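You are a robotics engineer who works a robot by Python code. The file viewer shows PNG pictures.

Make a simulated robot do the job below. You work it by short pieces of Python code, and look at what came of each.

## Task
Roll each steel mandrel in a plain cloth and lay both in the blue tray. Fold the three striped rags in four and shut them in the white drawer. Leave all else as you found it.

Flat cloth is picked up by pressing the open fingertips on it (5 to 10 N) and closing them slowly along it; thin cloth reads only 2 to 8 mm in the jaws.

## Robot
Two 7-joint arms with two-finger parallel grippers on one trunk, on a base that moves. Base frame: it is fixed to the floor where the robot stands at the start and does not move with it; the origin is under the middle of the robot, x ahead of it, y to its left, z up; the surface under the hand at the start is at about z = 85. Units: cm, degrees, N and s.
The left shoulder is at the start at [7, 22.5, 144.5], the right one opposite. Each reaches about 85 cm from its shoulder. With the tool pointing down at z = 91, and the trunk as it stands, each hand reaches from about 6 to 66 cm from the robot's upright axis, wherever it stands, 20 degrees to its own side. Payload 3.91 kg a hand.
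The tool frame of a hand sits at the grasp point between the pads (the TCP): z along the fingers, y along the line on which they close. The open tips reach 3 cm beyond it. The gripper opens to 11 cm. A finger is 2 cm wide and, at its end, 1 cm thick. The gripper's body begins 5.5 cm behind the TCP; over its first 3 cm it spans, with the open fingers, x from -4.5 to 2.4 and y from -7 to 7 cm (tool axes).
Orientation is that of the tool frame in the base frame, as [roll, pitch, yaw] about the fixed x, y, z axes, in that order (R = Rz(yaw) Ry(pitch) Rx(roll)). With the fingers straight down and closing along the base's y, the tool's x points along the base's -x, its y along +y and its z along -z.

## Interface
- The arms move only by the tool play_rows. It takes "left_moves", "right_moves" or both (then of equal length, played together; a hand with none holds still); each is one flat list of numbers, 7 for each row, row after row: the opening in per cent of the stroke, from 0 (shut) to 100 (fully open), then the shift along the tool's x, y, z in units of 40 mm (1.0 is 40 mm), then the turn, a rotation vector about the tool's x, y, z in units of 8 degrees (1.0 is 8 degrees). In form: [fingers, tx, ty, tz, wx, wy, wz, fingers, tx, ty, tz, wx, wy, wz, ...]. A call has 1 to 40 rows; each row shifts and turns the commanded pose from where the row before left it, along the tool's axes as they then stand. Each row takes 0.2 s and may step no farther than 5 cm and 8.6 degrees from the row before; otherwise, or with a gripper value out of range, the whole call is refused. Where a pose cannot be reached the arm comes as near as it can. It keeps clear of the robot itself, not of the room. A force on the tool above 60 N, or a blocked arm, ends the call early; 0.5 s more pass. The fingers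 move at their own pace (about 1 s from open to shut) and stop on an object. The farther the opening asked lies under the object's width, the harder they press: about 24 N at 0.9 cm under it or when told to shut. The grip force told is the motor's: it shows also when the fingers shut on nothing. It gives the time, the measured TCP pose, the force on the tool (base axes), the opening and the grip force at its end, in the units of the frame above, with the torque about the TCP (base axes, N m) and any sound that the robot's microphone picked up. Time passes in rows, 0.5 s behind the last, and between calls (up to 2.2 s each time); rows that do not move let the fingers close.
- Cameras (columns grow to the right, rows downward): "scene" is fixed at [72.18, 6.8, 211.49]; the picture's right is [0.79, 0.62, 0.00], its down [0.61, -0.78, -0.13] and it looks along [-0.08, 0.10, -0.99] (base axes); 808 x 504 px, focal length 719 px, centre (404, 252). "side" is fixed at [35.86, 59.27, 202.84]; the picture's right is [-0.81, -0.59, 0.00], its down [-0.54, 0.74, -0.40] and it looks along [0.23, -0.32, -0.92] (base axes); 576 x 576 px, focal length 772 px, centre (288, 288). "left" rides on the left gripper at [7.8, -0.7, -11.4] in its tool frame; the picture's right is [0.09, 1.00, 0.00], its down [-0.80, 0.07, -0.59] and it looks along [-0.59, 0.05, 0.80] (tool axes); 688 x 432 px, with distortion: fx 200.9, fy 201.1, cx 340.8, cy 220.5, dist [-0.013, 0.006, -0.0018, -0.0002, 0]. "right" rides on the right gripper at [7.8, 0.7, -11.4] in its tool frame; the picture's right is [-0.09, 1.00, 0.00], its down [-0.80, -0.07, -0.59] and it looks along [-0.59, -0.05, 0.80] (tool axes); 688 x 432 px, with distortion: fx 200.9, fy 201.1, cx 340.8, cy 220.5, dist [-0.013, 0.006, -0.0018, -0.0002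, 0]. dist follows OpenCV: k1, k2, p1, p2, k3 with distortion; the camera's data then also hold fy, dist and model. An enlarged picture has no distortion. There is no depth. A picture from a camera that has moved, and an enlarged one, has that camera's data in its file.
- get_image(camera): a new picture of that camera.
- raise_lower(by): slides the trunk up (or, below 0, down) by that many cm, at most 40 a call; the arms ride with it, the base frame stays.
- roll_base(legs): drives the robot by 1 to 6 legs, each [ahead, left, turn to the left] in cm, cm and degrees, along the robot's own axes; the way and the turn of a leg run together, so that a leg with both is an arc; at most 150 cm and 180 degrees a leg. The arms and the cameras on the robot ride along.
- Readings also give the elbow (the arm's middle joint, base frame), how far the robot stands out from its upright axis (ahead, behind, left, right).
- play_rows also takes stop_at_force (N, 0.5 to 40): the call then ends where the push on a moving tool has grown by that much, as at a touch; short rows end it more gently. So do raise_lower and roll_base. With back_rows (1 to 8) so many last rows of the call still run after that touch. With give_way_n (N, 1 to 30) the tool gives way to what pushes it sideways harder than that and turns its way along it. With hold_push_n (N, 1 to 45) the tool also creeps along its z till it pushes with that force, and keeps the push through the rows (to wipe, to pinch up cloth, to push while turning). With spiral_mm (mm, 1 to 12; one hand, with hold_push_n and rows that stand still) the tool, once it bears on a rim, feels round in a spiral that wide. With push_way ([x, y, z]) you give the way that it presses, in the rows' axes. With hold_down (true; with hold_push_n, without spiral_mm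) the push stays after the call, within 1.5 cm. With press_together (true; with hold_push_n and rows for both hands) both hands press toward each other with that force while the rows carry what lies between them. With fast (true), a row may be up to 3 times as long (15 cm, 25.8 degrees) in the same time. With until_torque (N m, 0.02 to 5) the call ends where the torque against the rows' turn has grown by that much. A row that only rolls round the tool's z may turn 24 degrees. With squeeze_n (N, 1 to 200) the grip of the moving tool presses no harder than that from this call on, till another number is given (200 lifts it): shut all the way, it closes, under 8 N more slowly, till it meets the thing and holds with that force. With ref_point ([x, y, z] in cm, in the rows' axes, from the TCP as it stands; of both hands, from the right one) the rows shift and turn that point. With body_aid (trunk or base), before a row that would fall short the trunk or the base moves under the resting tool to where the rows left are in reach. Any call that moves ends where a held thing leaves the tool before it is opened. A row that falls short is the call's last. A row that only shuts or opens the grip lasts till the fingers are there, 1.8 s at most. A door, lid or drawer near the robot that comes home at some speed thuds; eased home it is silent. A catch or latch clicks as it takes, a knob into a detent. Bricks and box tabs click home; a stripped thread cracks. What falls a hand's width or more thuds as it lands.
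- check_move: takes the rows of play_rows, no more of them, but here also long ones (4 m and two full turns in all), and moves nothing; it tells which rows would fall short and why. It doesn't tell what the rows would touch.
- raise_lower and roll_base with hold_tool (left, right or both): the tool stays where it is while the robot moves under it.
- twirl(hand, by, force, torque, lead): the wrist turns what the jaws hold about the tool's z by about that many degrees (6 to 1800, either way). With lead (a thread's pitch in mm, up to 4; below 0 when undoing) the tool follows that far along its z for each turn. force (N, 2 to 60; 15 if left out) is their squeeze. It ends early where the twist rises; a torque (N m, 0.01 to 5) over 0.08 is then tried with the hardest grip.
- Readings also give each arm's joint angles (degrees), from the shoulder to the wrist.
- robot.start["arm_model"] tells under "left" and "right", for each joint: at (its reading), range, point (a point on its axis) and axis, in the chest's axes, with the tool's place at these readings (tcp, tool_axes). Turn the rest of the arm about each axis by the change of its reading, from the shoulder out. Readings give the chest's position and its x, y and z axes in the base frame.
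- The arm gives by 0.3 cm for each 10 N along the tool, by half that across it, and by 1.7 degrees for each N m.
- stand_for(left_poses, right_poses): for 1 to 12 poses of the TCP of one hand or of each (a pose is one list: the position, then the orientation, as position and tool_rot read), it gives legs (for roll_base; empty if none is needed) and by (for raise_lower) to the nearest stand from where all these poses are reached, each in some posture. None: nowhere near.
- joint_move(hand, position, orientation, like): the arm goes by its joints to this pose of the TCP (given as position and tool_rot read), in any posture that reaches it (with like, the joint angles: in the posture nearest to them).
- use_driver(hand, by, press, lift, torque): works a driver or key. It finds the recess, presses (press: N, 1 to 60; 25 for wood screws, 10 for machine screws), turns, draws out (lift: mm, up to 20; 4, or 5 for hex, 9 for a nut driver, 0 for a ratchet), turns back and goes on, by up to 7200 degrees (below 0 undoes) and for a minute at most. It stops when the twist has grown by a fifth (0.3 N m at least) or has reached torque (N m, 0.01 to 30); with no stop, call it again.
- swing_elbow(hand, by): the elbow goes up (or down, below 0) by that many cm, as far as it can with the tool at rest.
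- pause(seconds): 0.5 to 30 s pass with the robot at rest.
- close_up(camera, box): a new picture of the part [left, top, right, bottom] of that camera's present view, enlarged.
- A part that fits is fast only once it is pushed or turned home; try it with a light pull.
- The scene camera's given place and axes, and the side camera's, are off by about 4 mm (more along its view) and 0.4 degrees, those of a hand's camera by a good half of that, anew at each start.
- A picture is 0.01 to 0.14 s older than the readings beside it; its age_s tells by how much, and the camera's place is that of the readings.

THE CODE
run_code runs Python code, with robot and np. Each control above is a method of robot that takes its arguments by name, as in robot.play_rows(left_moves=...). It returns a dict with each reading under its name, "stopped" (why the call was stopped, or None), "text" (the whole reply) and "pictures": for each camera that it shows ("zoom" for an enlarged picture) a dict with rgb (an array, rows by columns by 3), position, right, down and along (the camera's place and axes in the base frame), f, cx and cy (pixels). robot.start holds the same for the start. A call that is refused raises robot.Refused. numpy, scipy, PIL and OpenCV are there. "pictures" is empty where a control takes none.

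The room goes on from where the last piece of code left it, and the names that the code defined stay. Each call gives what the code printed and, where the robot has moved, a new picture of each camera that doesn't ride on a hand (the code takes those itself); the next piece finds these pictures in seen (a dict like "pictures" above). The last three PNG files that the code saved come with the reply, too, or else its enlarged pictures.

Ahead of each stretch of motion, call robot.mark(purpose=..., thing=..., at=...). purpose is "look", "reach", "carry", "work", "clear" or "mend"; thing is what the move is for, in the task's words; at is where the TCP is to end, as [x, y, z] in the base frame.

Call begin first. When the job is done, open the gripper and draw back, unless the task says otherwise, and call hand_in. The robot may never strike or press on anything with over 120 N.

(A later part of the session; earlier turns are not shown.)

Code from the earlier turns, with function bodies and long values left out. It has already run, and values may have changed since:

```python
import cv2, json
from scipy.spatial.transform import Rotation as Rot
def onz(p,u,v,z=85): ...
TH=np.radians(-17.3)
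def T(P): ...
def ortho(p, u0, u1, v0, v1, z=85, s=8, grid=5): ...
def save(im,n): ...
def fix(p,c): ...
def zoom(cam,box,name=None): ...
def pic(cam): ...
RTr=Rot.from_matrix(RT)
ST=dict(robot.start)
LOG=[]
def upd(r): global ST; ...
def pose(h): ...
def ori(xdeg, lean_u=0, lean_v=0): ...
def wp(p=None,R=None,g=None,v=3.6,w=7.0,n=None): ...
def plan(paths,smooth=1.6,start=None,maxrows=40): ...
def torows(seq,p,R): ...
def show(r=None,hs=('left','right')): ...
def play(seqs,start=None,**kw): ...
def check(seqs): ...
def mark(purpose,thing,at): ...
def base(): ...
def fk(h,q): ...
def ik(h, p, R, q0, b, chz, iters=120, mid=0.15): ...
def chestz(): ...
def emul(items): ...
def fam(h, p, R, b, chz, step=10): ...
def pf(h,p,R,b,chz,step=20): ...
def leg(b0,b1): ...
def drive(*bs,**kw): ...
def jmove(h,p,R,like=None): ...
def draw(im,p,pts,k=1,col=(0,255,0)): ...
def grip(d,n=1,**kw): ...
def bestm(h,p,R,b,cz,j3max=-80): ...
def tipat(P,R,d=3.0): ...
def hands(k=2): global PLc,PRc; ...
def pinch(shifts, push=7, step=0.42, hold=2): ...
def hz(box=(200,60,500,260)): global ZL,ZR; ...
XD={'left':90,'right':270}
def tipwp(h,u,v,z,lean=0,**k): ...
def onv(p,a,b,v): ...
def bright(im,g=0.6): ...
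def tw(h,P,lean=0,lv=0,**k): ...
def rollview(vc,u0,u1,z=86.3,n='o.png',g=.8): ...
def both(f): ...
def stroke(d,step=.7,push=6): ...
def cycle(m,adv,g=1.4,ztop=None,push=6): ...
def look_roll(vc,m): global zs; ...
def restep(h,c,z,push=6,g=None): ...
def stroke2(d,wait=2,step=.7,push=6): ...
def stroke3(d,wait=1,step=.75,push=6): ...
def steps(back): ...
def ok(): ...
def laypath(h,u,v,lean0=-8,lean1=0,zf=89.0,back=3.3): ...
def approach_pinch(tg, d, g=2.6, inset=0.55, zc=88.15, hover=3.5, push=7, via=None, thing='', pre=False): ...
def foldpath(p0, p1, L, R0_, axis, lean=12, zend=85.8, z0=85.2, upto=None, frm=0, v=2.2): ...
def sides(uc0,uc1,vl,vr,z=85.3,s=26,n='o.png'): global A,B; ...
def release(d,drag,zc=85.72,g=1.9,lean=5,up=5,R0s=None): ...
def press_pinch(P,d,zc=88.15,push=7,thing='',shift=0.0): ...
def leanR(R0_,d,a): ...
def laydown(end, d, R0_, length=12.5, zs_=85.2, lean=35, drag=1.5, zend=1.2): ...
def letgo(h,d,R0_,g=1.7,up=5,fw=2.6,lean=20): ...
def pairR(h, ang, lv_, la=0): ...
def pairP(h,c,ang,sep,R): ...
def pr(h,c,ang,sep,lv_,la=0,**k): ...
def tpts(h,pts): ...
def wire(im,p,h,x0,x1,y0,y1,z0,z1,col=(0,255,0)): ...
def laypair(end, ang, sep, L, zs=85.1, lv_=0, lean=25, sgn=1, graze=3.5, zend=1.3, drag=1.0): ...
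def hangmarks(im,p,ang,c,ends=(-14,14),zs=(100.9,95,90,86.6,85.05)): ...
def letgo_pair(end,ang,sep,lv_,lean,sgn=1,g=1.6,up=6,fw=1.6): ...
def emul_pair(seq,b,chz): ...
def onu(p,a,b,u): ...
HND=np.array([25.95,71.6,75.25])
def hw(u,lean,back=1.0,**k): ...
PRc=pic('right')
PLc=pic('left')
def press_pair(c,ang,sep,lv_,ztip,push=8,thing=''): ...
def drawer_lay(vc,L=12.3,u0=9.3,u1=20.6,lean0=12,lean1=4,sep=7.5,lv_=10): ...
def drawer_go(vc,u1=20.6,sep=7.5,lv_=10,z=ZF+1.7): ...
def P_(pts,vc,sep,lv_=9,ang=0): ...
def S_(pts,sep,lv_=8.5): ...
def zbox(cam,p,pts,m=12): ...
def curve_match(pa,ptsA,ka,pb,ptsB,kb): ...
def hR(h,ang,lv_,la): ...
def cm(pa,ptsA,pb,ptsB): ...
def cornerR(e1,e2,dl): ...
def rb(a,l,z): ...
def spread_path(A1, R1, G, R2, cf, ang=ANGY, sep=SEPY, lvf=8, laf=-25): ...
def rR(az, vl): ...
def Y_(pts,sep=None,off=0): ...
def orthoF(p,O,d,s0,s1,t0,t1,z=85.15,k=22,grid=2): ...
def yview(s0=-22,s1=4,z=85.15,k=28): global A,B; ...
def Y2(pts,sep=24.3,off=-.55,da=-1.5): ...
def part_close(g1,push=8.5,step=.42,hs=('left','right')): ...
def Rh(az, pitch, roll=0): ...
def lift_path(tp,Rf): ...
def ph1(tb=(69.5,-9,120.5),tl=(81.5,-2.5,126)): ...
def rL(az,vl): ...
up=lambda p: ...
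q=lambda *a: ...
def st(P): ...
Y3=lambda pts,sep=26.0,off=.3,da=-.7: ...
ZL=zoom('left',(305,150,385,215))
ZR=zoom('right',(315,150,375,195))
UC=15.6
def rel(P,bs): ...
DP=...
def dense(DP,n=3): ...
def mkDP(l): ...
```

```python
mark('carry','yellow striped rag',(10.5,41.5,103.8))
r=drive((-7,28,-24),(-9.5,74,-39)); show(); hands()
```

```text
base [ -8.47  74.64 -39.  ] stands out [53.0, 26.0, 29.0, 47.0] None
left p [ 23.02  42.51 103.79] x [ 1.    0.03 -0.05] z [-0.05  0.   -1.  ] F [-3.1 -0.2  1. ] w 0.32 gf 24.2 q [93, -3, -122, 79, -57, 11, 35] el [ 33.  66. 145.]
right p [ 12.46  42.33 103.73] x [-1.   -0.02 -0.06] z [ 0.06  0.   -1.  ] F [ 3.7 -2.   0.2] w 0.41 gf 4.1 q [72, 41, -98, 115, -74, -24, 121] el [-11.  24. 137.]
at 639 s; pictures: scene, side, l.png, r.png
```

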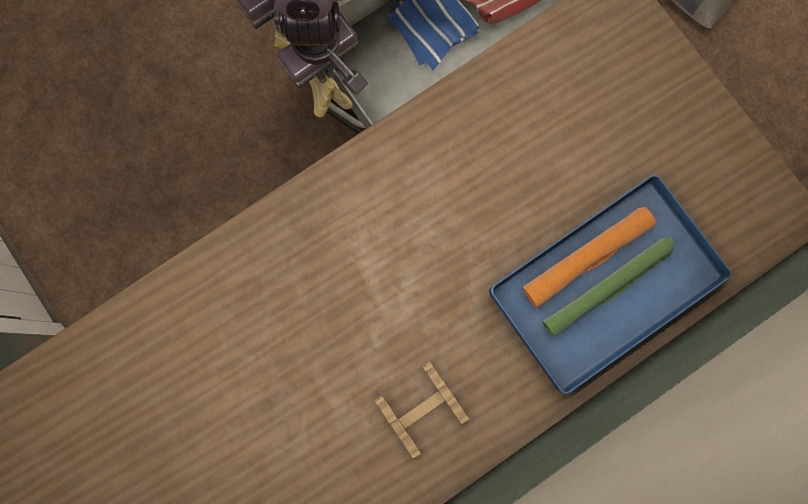

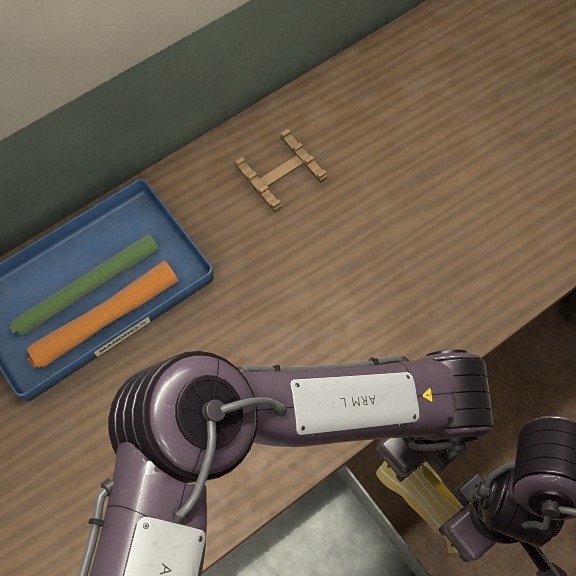

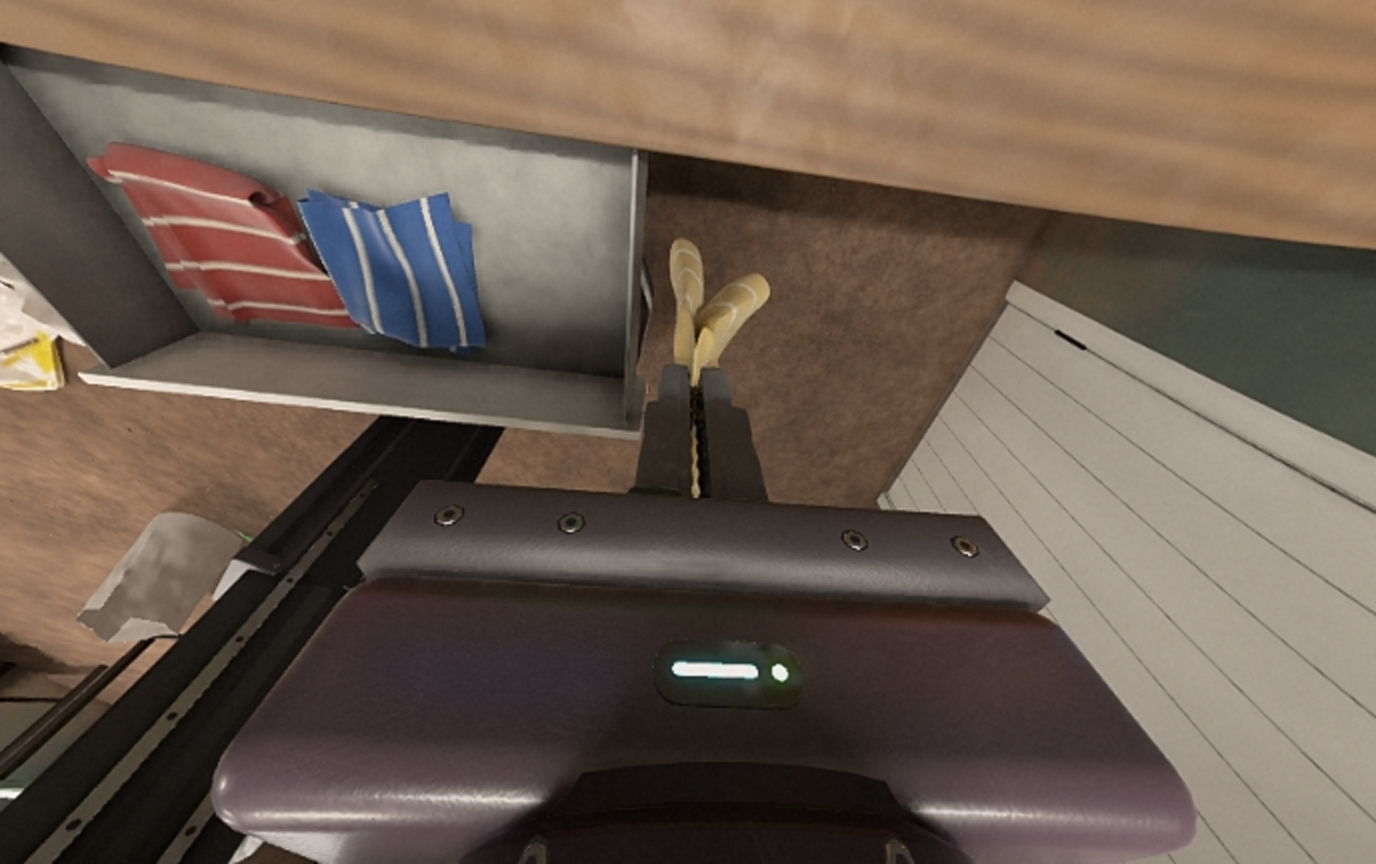

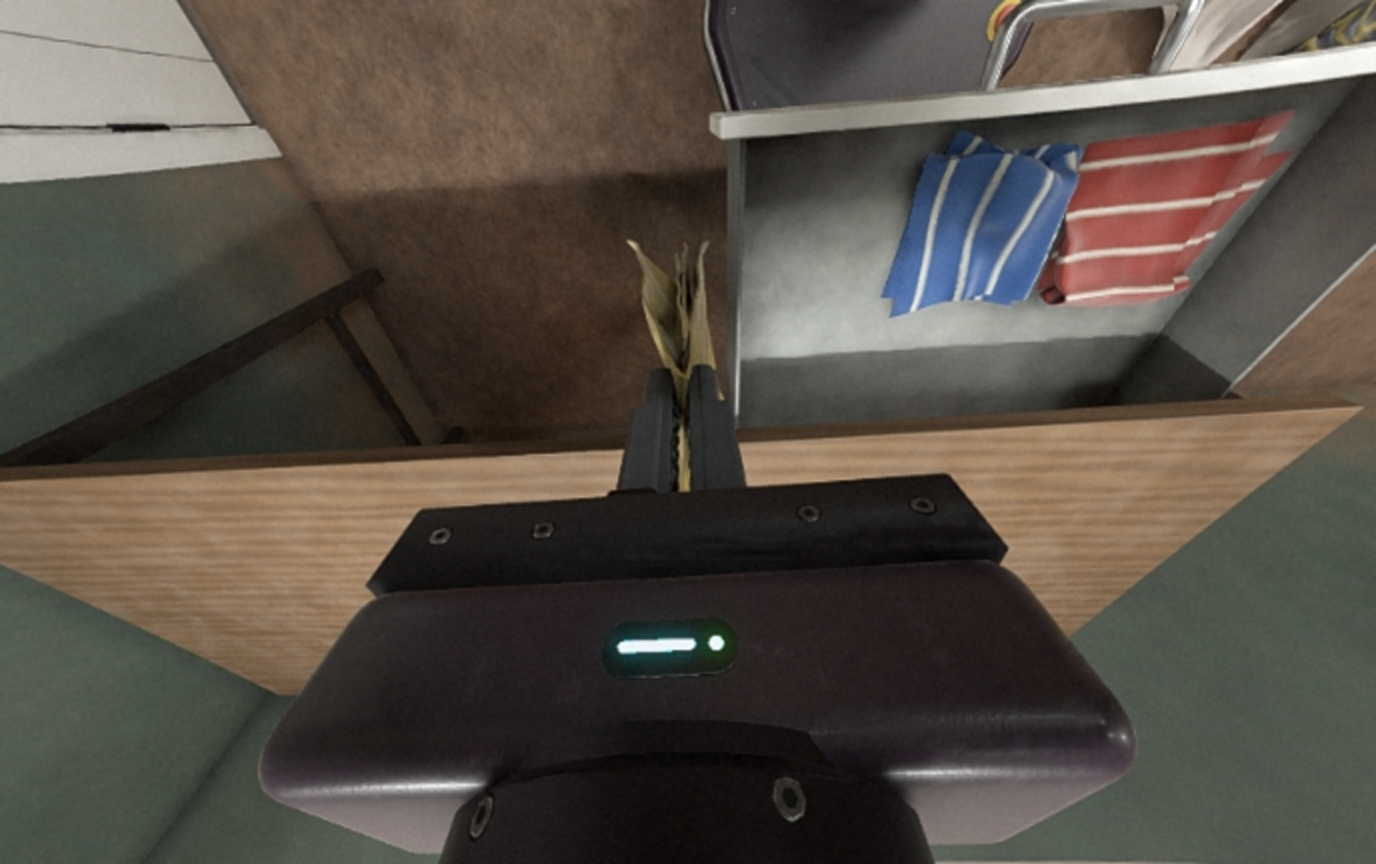

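```python
print('wall top',[T(onz(PLc,x/2,y/2,80.5)).round(1) for x,y in [(634,160),(626,400)]],[T(onz(PRc,x/2,y/2,80.5)).round(1) for x,y in [(745,150),(739,400)]])
print('panel top',[T(onz(PRc,x/2,y/2,82)).round(1) for x,y in [(722,138),(1100,103)]],'blue hem',[T(onz(PLc,x/2,y/2,73)).round(1) for x,y in [(471,225),(485,345)]])
Sq=lambda pts: S_(pts,10.3,3.2)
s=plan(Sq([((UC,42,94),-90,0,2.0),((UC,43.2,89.8),-90,2,1.6),((UC,49.5,87.5),-90,7,1.6),((UC,53,81),-90,11,1.8),((UC,57,76),-90,14,1.4)]),smooth=2); t=check(s)['text']; print(len(s['left']),t)
if t.startswith('every'):
    mark('carry','yellow striped rag',s['right'][-1][0]); show(play(s)); hz((170,50,520,270)); save(bright(np.hstack([ZL['rgb'],ZR['rgb']]),.7),'h.png')
```

```text
wall top [array([28.1, 46.9, 80.5]), array([ 7.9, 46.8, 80.5])] [array([ 6.6, 47.3, 80.5]), array([27.6, 47.4, 80.5])]
panel top [array([ 5.8, 45.6, 82. ]), array([ 5.7, 69.4, 82. ])] blue hem [array([20.6, 62.6, 73. ]), array([ 8.2, 63.6, 73. ])]
22 every row is in reach
left p [20.92 57.8  78.89] x [ 1.   -0.01 -0.06] z [-0.06 -0.24 -0.97] F [-1.4  0.5  2. ] w 0.32 gf 23.5 q [53, 19, -125, 76, -20, -21, -1] el [ 34.  80. 126.]
right p [10.36 57.79 78.93] x [-1.   -0.01 -0.06] z [ 0.06 -0.24 -0.97] F [ 0.7 -0.8  0. ] w 0.41 gf 3.8 q [40, 4, -116, 70, -48, -51, 115] el [ -3.  41. 121.]
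   left joints allow a turn about the tool's z of [160.0, -150.0]
   right joints allow a turn about the tool's z of [150.0, -160.0]
at 644 s; pictures: scene, side, h.png
```

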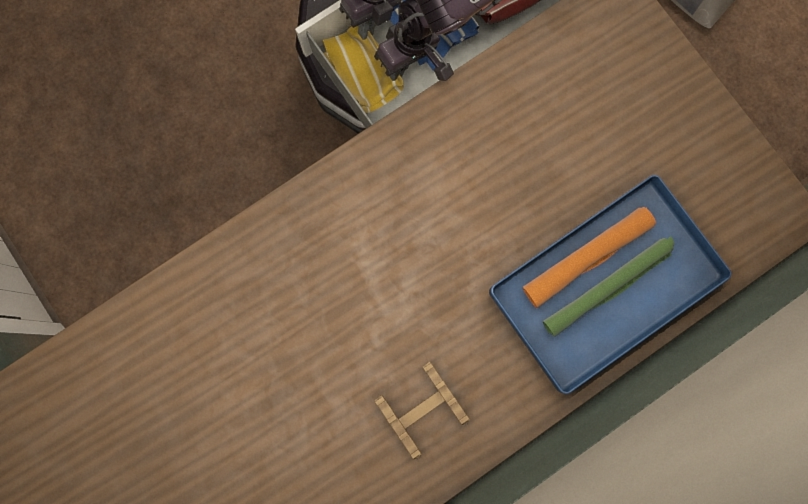

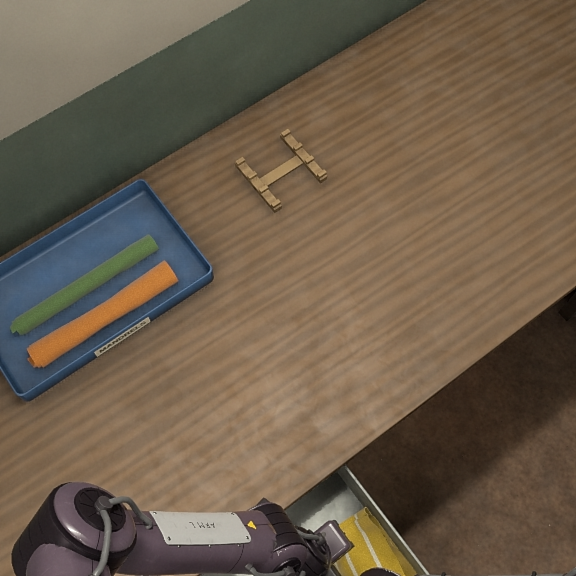

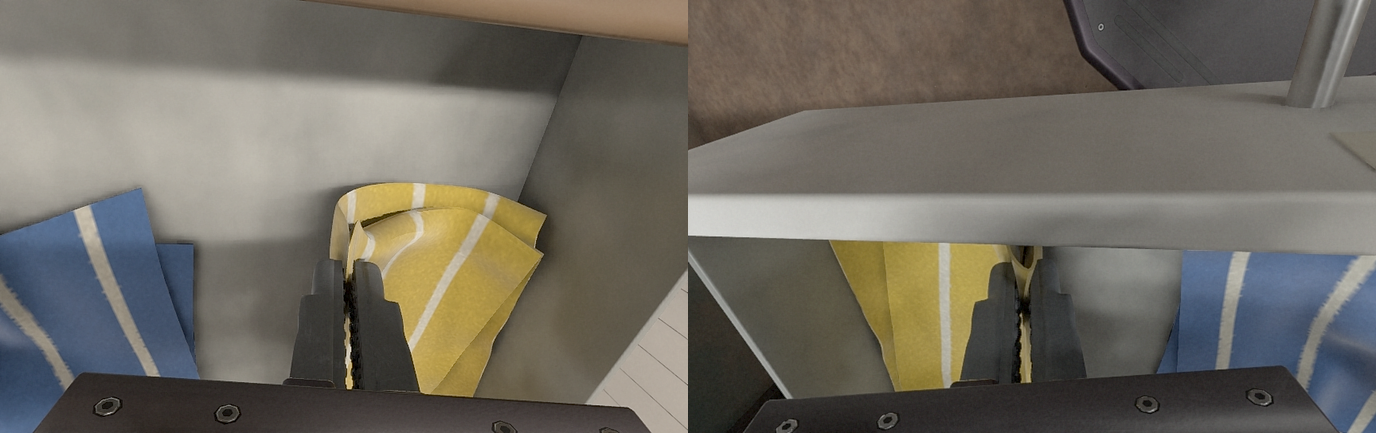

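```python
s=plan(Sq([((UC,59.6,75.2),-90,14,1.1),((UC,61.3,74.3),-90,14,.8)]),smooth=1.5); t=check(s)['text']; print(len(s['left']),t)
if t.startswith('every'):
    mark('carry','yellow striped rag',s['right'][-1][0]); show(play(s)); hz((200,70,550,290)); ZR=zoom('right',(150,70,500,290)); save(bright(np.hstack([ZL['rgb'],ZR['rgb']]),.7),'h.png')
    S=zoom('scene',(300,0,460,130)); save(np.hstack([bright(S['rgb'],.8)]),'s.png'); save(bright(ortho(S,4,30,44,68,z=73.2,s=26,grid=2),.8),'o.png')
```

```text
7 every row is in reach
left p [20.9  62.05 77.18] x [ 1.   -0.01 -0.05] z [-0.06 -0.24 -0.97] F [-0.9 -1.2  2.5] w 0.32 gf 23.9 q [48, 24, -125, 77, -15, -22, -7] el [ 34.  83. 125.]
right p [10.33 62.06 77.17] x [-1.   -0.01 -0.05] z [ 0.05 -0.24 -0.97] F [ 3.5 -0.4 -0.2] w 0.41 gf 3.6 q [35, -4, -118, 61, -46, -52, 115] el [ -2.  45. 120.]
   left joints allow a turn about the tool's z of [160.0, -150.0]
   right joints allow a turn about the tool's z of [150.0, -50.0]
at 646 s; pictures: scene, side, h.png, s.png, o.png
```

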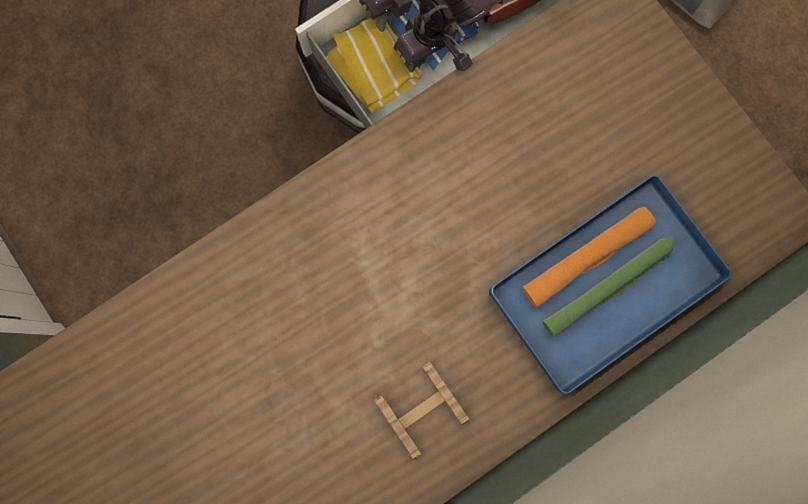

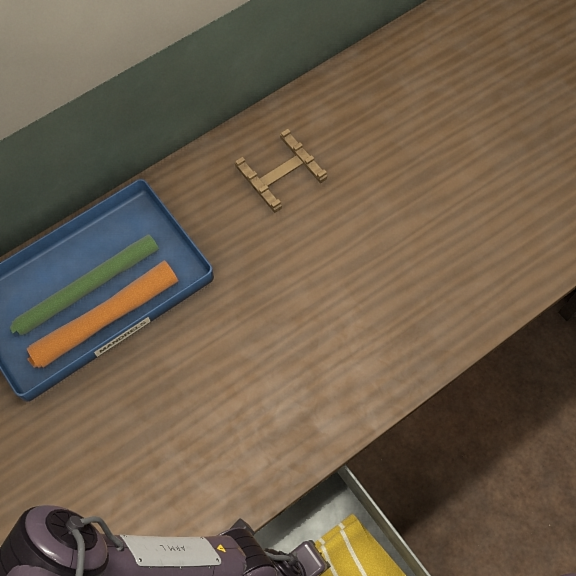

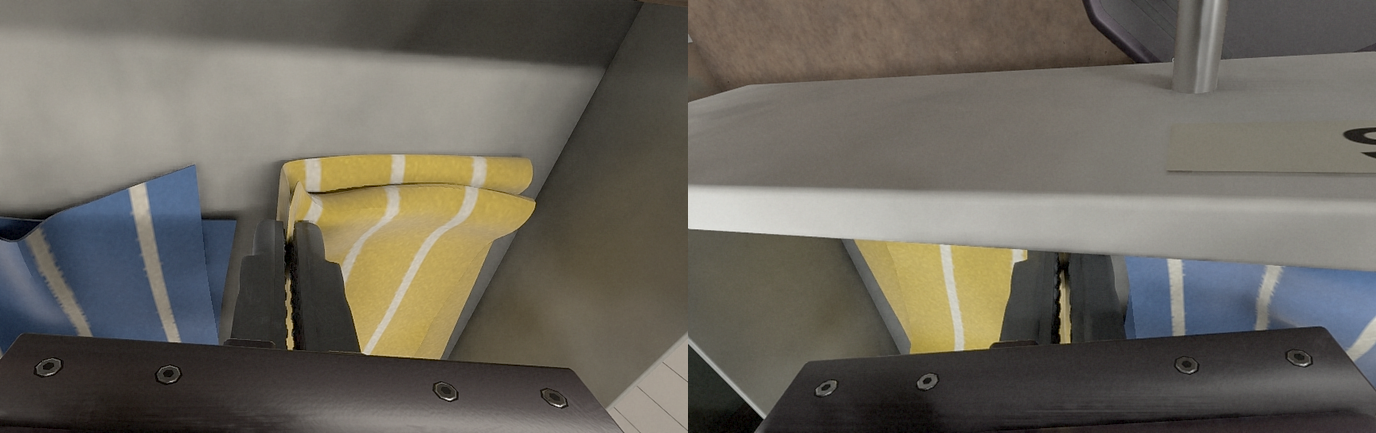

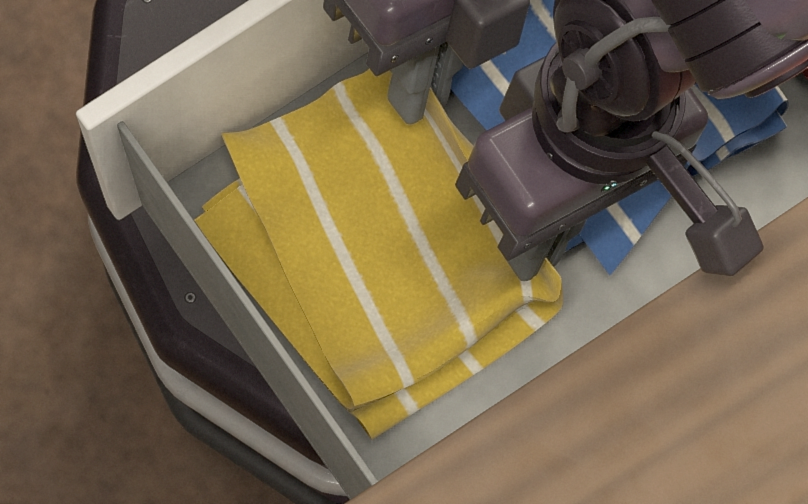

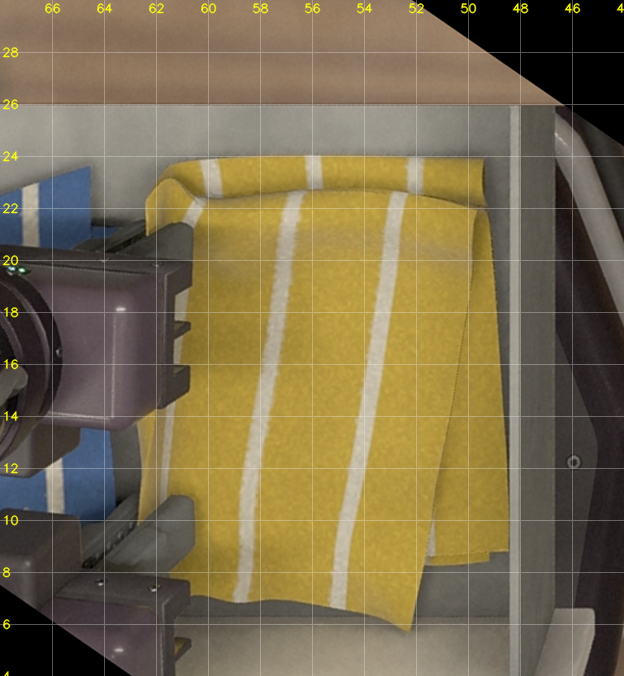

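```python
def Rl(h,p,la,sep=10.3,ang=-90,**k): return pr(h,p,ang,sep,3.2,-la,**k)
P=both(lambda h:[Rl(h,(UC,61.4,74.3),14,g=1.4,n=2),Rl(h,(UC,61.9,74.7),13,g=1.9,n=2.5),Rl(h,(UC,63.2,76.6),8,v=.9,w=4),Rl(h,(UC,63.6,79.5),3,v=1.3),Rl(h,(UC+.5,61.5,86),0,11.5,v=2.4),Rl(h,(UC+1.5,60,91),0,14,-82,v=2.6,g=2.7)])
s=plan(P,smooth=1.3); t=check(s)['text']; print(len(s['left']),t)
if t.startswith('every'):
    mark('clear','yellow striped rag',s['right'][-1][0]); show(play(s))
    A=zoom('left',(150,60,560,260)); B=zoom('right',(180,60,590,260)); S=zoom('scene',(300,0,560,130))
    save(bright(np.vstack([A['rgb'],B['rgb']]),.7),'h.png'); save(bright(S['rgb'],.8),'s.png'); save(bright(np.hstack([ortho(A,4,28,46,72,z=73.2,s=24,grid=2),ortho(B,4,28,46,72,z=73.2,s=24,grid=2)]),.8),'o.png')
```

```text
16 every row is in reach
left p [24.21 61.04 94.07] x [ 0.99  0.14 -0.05] z [-0.05 -0.01 -1.  ] F [-0.2 -1.1 -0.7] w 2.73 gf 0.1 q [66, 32, -110, 102, -59, -24, 23] el [ 39.  84. 133.]
right p [ 9.94 58.98 94.08] x [-0.99 -0.14 -0.06] z [ 0.06  0.   -1.  ] F [ 0.5 -1.7 -1.6] w 2.67 gf 0.2 q [50, 18, -103, 105, -71, -45, 126] el [ -4.  33. 126.]
   left joints allow a turn about the tool's z of [210.0, -160.0]
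   right joints allow a turn about the tool's z of [60.0, -330.0]
at 649 s; pictures: scene, side, h.png, s.png, o.png
```

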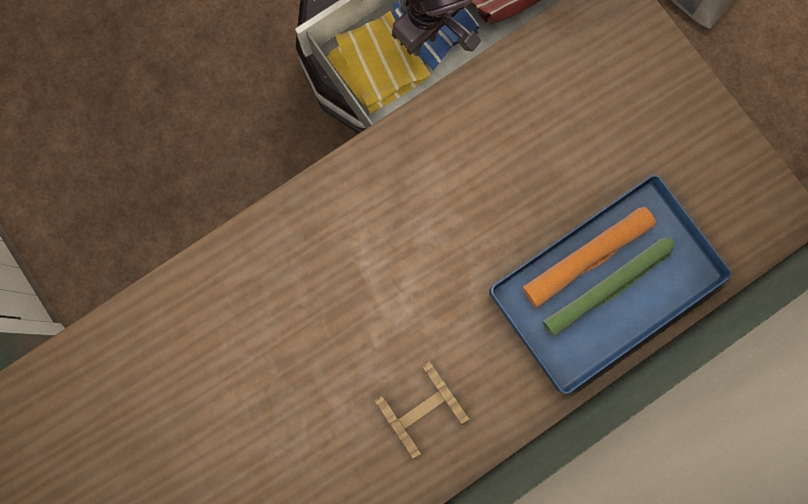

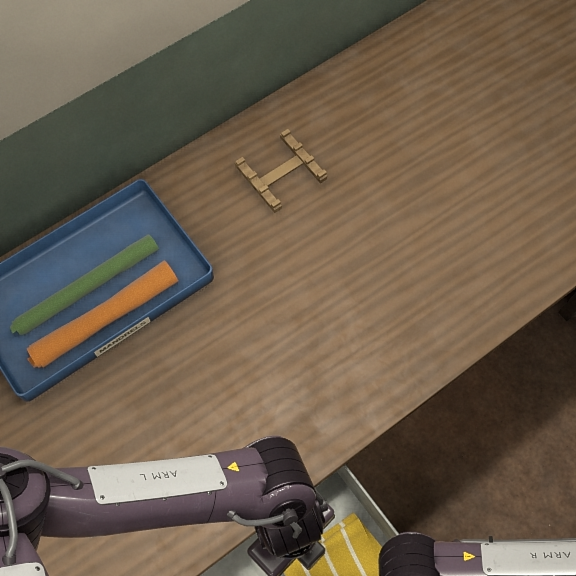

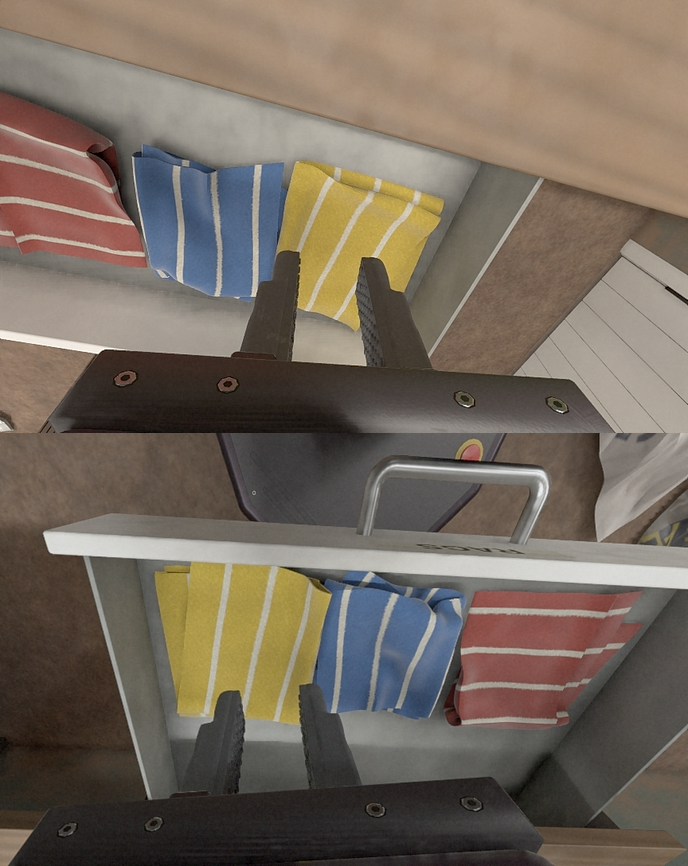

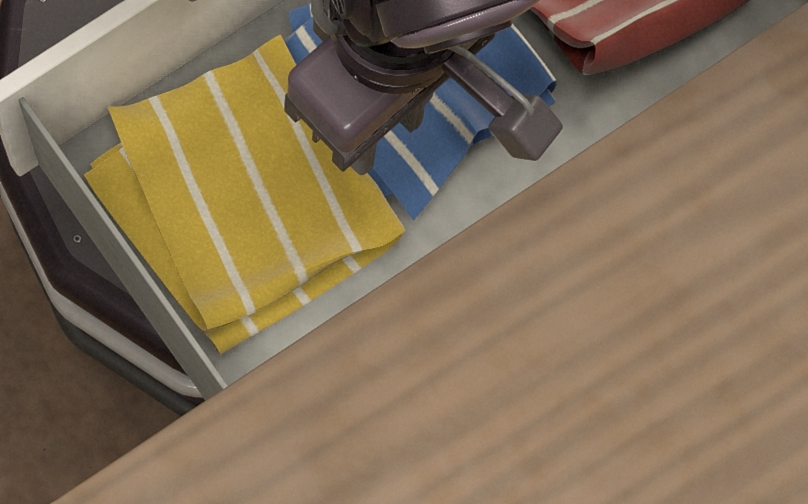

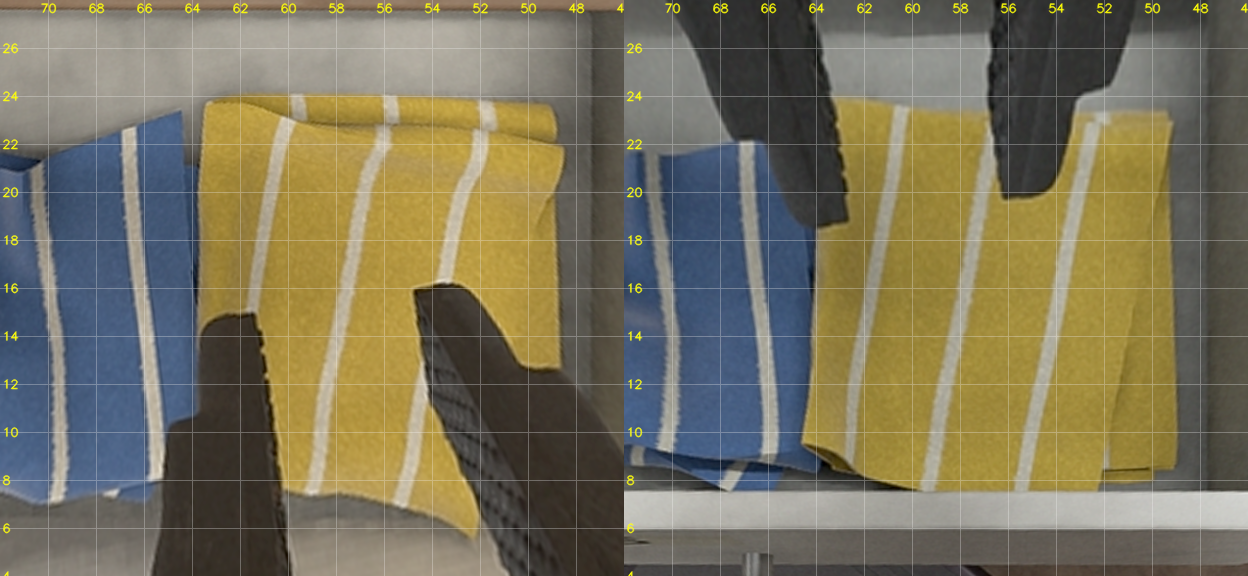

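```python
A=zoom('left',(110,90,290,220)); B=zoom('right',(380,110,560,220))
save(cv2.resize(bright(A['rgb'],.65),None,fx=1.8,fy=1.8,interpolation=cv2.INTER_CUBIC),'a.png'); save(cv2.resize(bright(B['rgb'],.65),None,fx=1.8,fy=1.8,interpolation=cv2.INTER_CUBIC),'b.png')
save(bright(np.hstack([ortho(A,4,28,72,98,z=73.2,s=24,grid=2),ortho(B,4,28,72,98,z=73.2,s=24,grid=2)]),.7),'o.png')
```

```text
at 649 s; pictures: a.png, b.png, o.png
```

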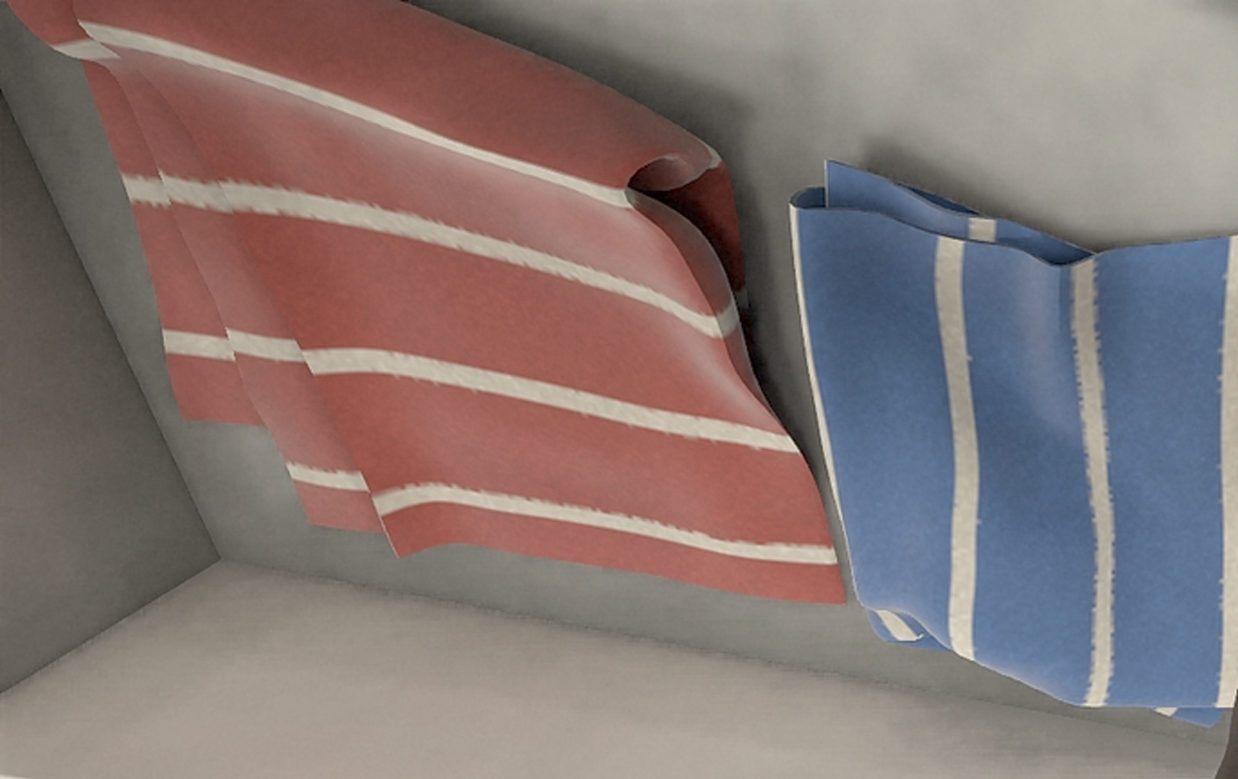

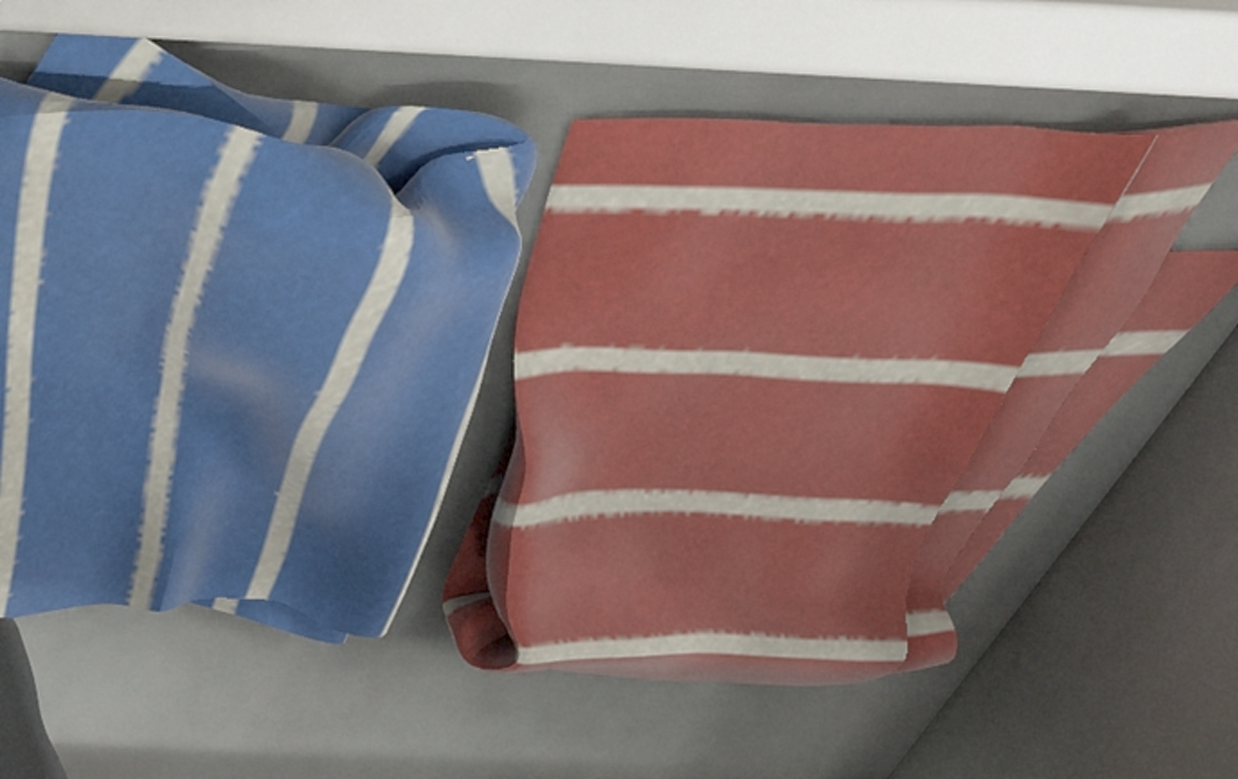

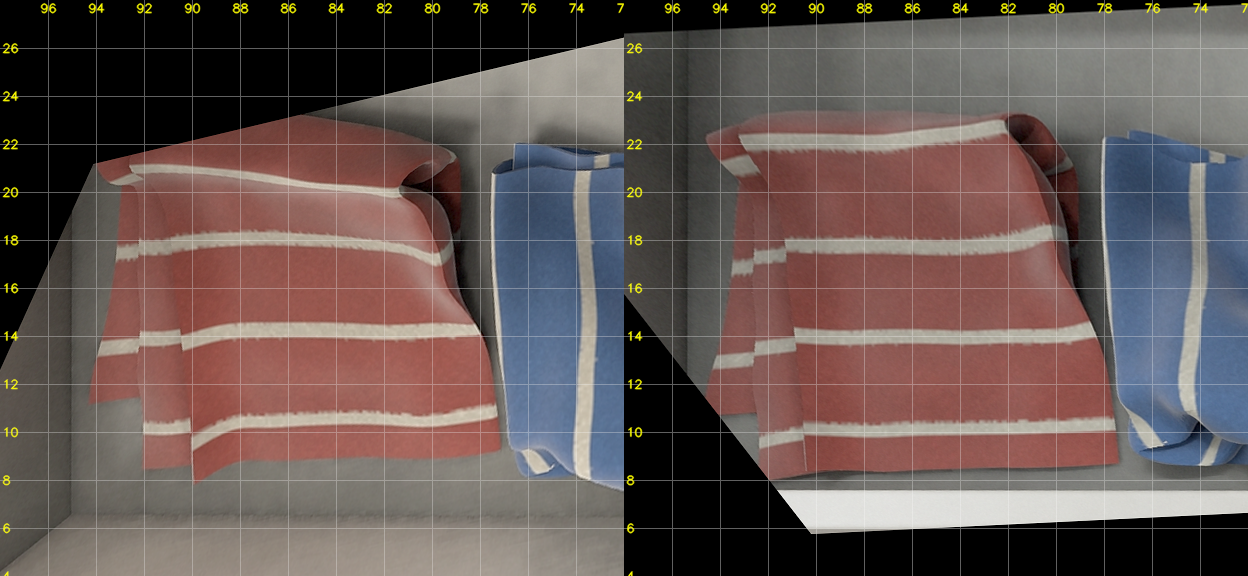

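```python
B=zoom('right',(360,50,540,140)); save(bright(B['rgb'],.8),'b.png')
im=bright(B['rgb'],.8).copy(); draw(im,B,[(0.6,v,75.25) for v in (66,71.6,77)]); save(im,'b.png')
def hwh(h,u,lean,back=1.0,dz=0,**k):
    R=ori(XD[h],lean); return wp(np.array([u,HND[1],HND[2]+dz])-back*R.as_matrix()[:,2],R,**k)
for h,o_,park in [('left','right',wp((6,42,97),pairR('right',-70,3))),('right','left',wp((27,80,100),pairR('left',-55,3)))]:
    path=[hwh(h,3,-6,back=1,dz=15,g=2.7),hwh(h,.6,-10,back=6),hwh(h,.6,-10),hwh(h,6,-11),hwh(h,15,-22),hwh(h,22,-35),hwh(h,26.2,-40),hwh(h,25.9,-42,back=7),hwh(h,22,-30,back=8,dz=12)]
    s=plan({h:path,o_:[park]+[wp(n=.01)]*(len(path)-1)}); print(h,len(s[h]),check(s)['text'][:400])
```

```text
left 31 every row is in reach
right 31 right hand would fall short: row 23 (row 23: the arm would meet the robot's body; short by 3.5 cm and 6.0 degrees; another posture of the arm reaches the last pose; with body_aid the robot looks for a place from which the rows are in reach)
at 649 s; pictures: scene, side, b.png
```

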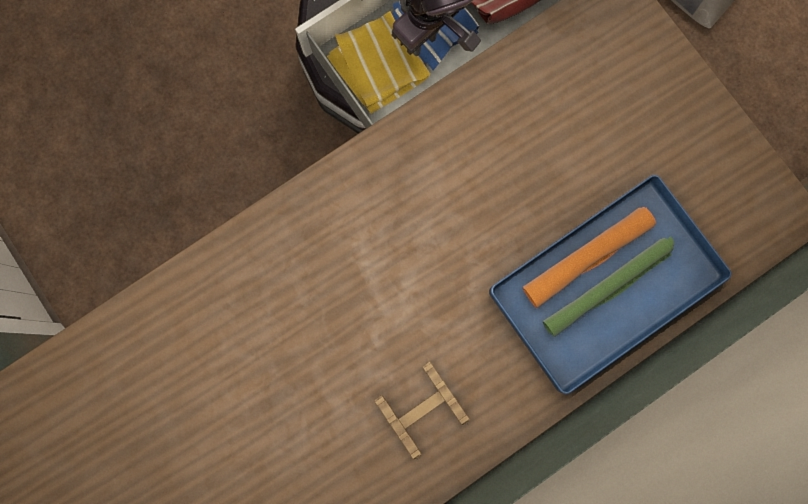

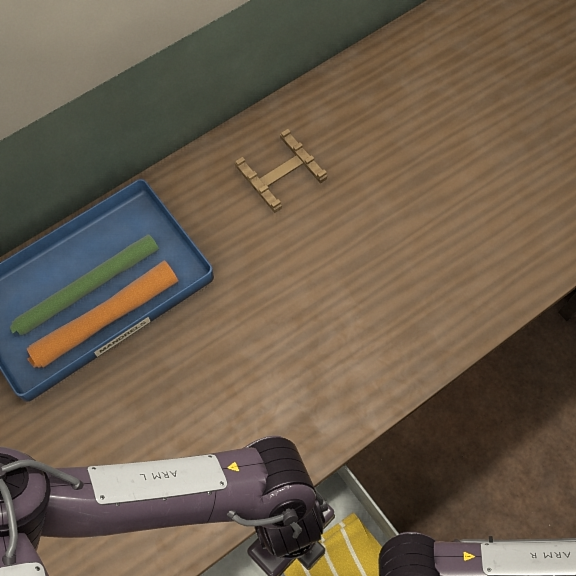

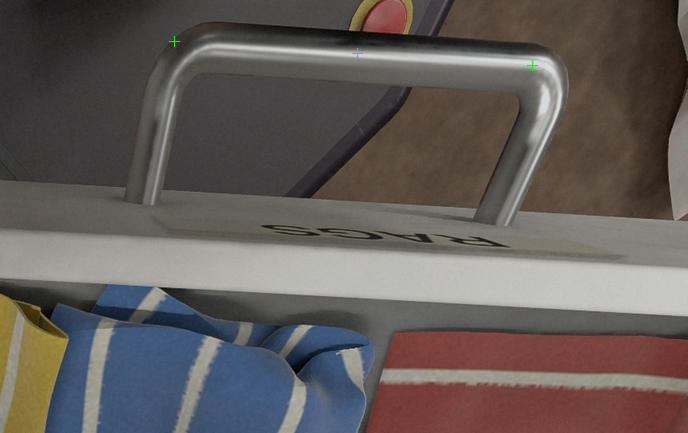

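```python
path=[hwh('left',3,-9,back=1,dz=14,g=2.8),hwh('left',.6,-14,back=6.5,v=2.6),hwh('left',.6,-14,back=1.25,v=1.5)]
park=wp((6,42,97),pairR('right',-70,3),g=3.5)
s=plan({'left':path,'right':[park]+[wp(n=.01)]*2},smooth=1.8); t=check(s)['text']; print(len(s['left']),t)
if t.startswith('every'):
    mark('reach','white drawer',s['left'][-1][0]); r=play(s); show(r)
    if not r['stopped'] and np.abs(ST['left_ft_force']).max()<7: show(grip({'left':0}),hs=('left',))
    A=zoom('left',(170,40,520,260)); save(bright(A['rgb'],.8),'a.png')
```

```text
21 every row is in reach
left p [ 0.4  71.66 76.47] x [ 0.  1. -0.] z [ 0.24 -0.   -0.97] F [ 0.9 -0.1  2. ] w 2.73 gf 0.1 q [28, 2, -129, 73, -39, -62, 112] el [ 21.  79. 117.]
right p [ 5.92 42.09 96.92] x [-0.94 -0.34 -0.05] z [ 0.05  0.02 -1.  ] F [-0.9 -1.4  1.1] w 3.57 gf 0.0 q [62, 49, -105, 115, -60, -31, 90] el [-16.  24. 134.]
   left joints allow a turn about the tool's z of [50.0, -190.0]
   right joints allow a turn about the tool's z of [90.0, -280.0]
left p [ 0.29 71.61 76.42] x [-0.  1.  0.] z [ 0.24  0.   -0.97] F [0.4 0.2 1.6] w 1.19 gf 24.3 q [28, 2, -129, 73, -39, -62, 112] el [ 21.  79. 117.]
   left_mean force [0.85, -0.27, 1.7]
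   right_mean force [-1.27, -1.23, 1.0]
   left joints allow a turn about the tool's z of [50.0, -190.0]
at 655 s; pictures: scene, side, a.png
```

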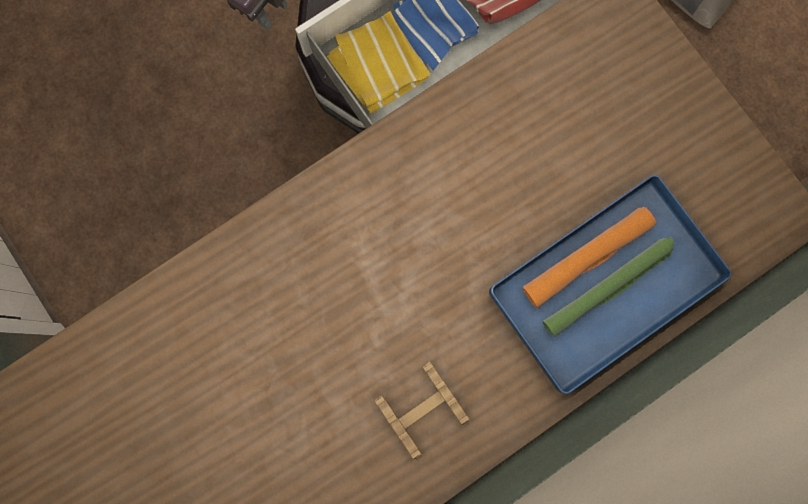

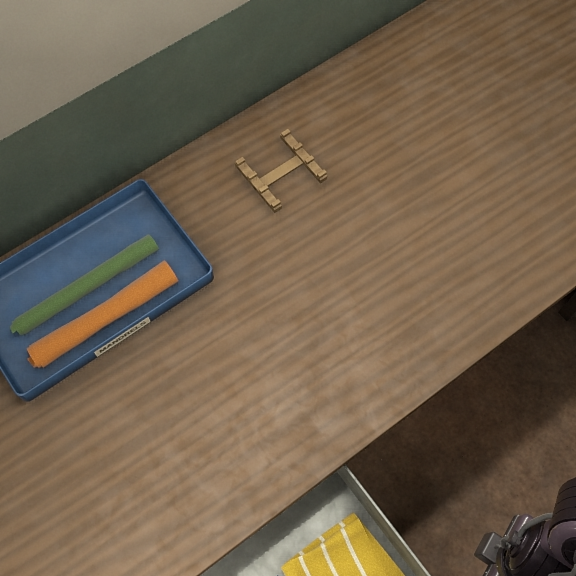

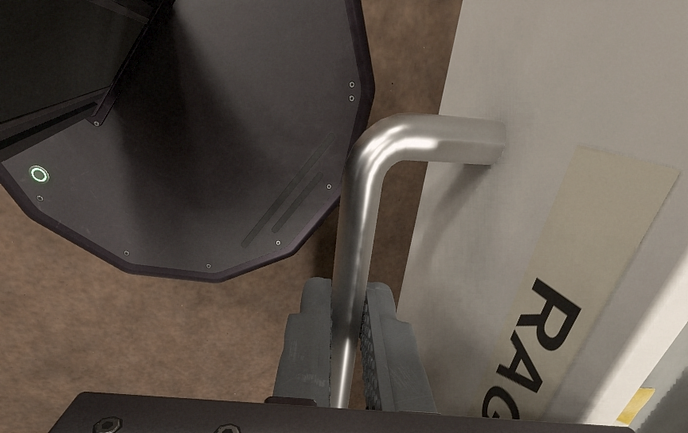

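```python
path=[hwh('left',2,-14,back=1.25,v=.8),hwh('left',8,-17,back=1.25,v=1.6),hwh('left',15,-25,back=1.25,v=1.8),hwh('left',22,-36,back=1.25,v=1.6),hwh('left',24.4,-40,back=1.25,v=.9)]
s=plan({'left':path},smooth=2.5); t=check(s)['text']; print(len(s['left']),t)
if t.startswith('every'):
    mark('work','white drawer',hwh('left',25.95,-40,back=1.25)['p']); r=play(s); show(r,hs=('left',))
    if not r['stopped'] and np.linalg.norm(ST['left_ft_force'])<25:
        p,R=pose('left'); r=play({'left':[(p+[.3*i,0,0],R,0) for i in range(1,10)]},stop_at_force=14); show(r,hs=('left',)); print(r['text'][:200])
    A=pic('left'); save(cv2.resize(bright(A['rgb'],.8),None,fx=2,fy=2,interpolation=cv2.INTER_CUBIC),'a.png')
```

```text
19 every row is in reach
left p [22.72 71.54 76.26] x [-0.  1. -0.] z [ 0.63 -0.   -0.78] F [-14.6   1.5   1.6] w 1.19 gf 24.1 q [39, 10, -133, 68, -39, -69, 110] el [ 28.  80. 120.]
   left joints allow a turn about the tool's z of [300.0, -230.0]
left p [25.03 71.54 76.25] x [ 0.  1. -0.] z [ 0.62 -0.   -0.78] F [-18.1   2.3   1.4] w 1.19 gf 23.7 q [42, 11, -136, 69, -39, -66, 111] el [ 29.  79. 121.]
   left joints allow a turn about the tool's z of [300.0, -230.0]
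   heard thud
time_s: 661.7
left_position: [45.17, 60.86, 76.25]
left_tool_rot: [141.4, 0.1, 72.6]
left_ft_force: [-16.6, 7.6, 1.4]
left_moment: [-0.16, 0.62, 0.14]
left_gripper_width: 1.19
left_finger_force: 23.7
at 662 s; pictures: scene, side, a.png
```

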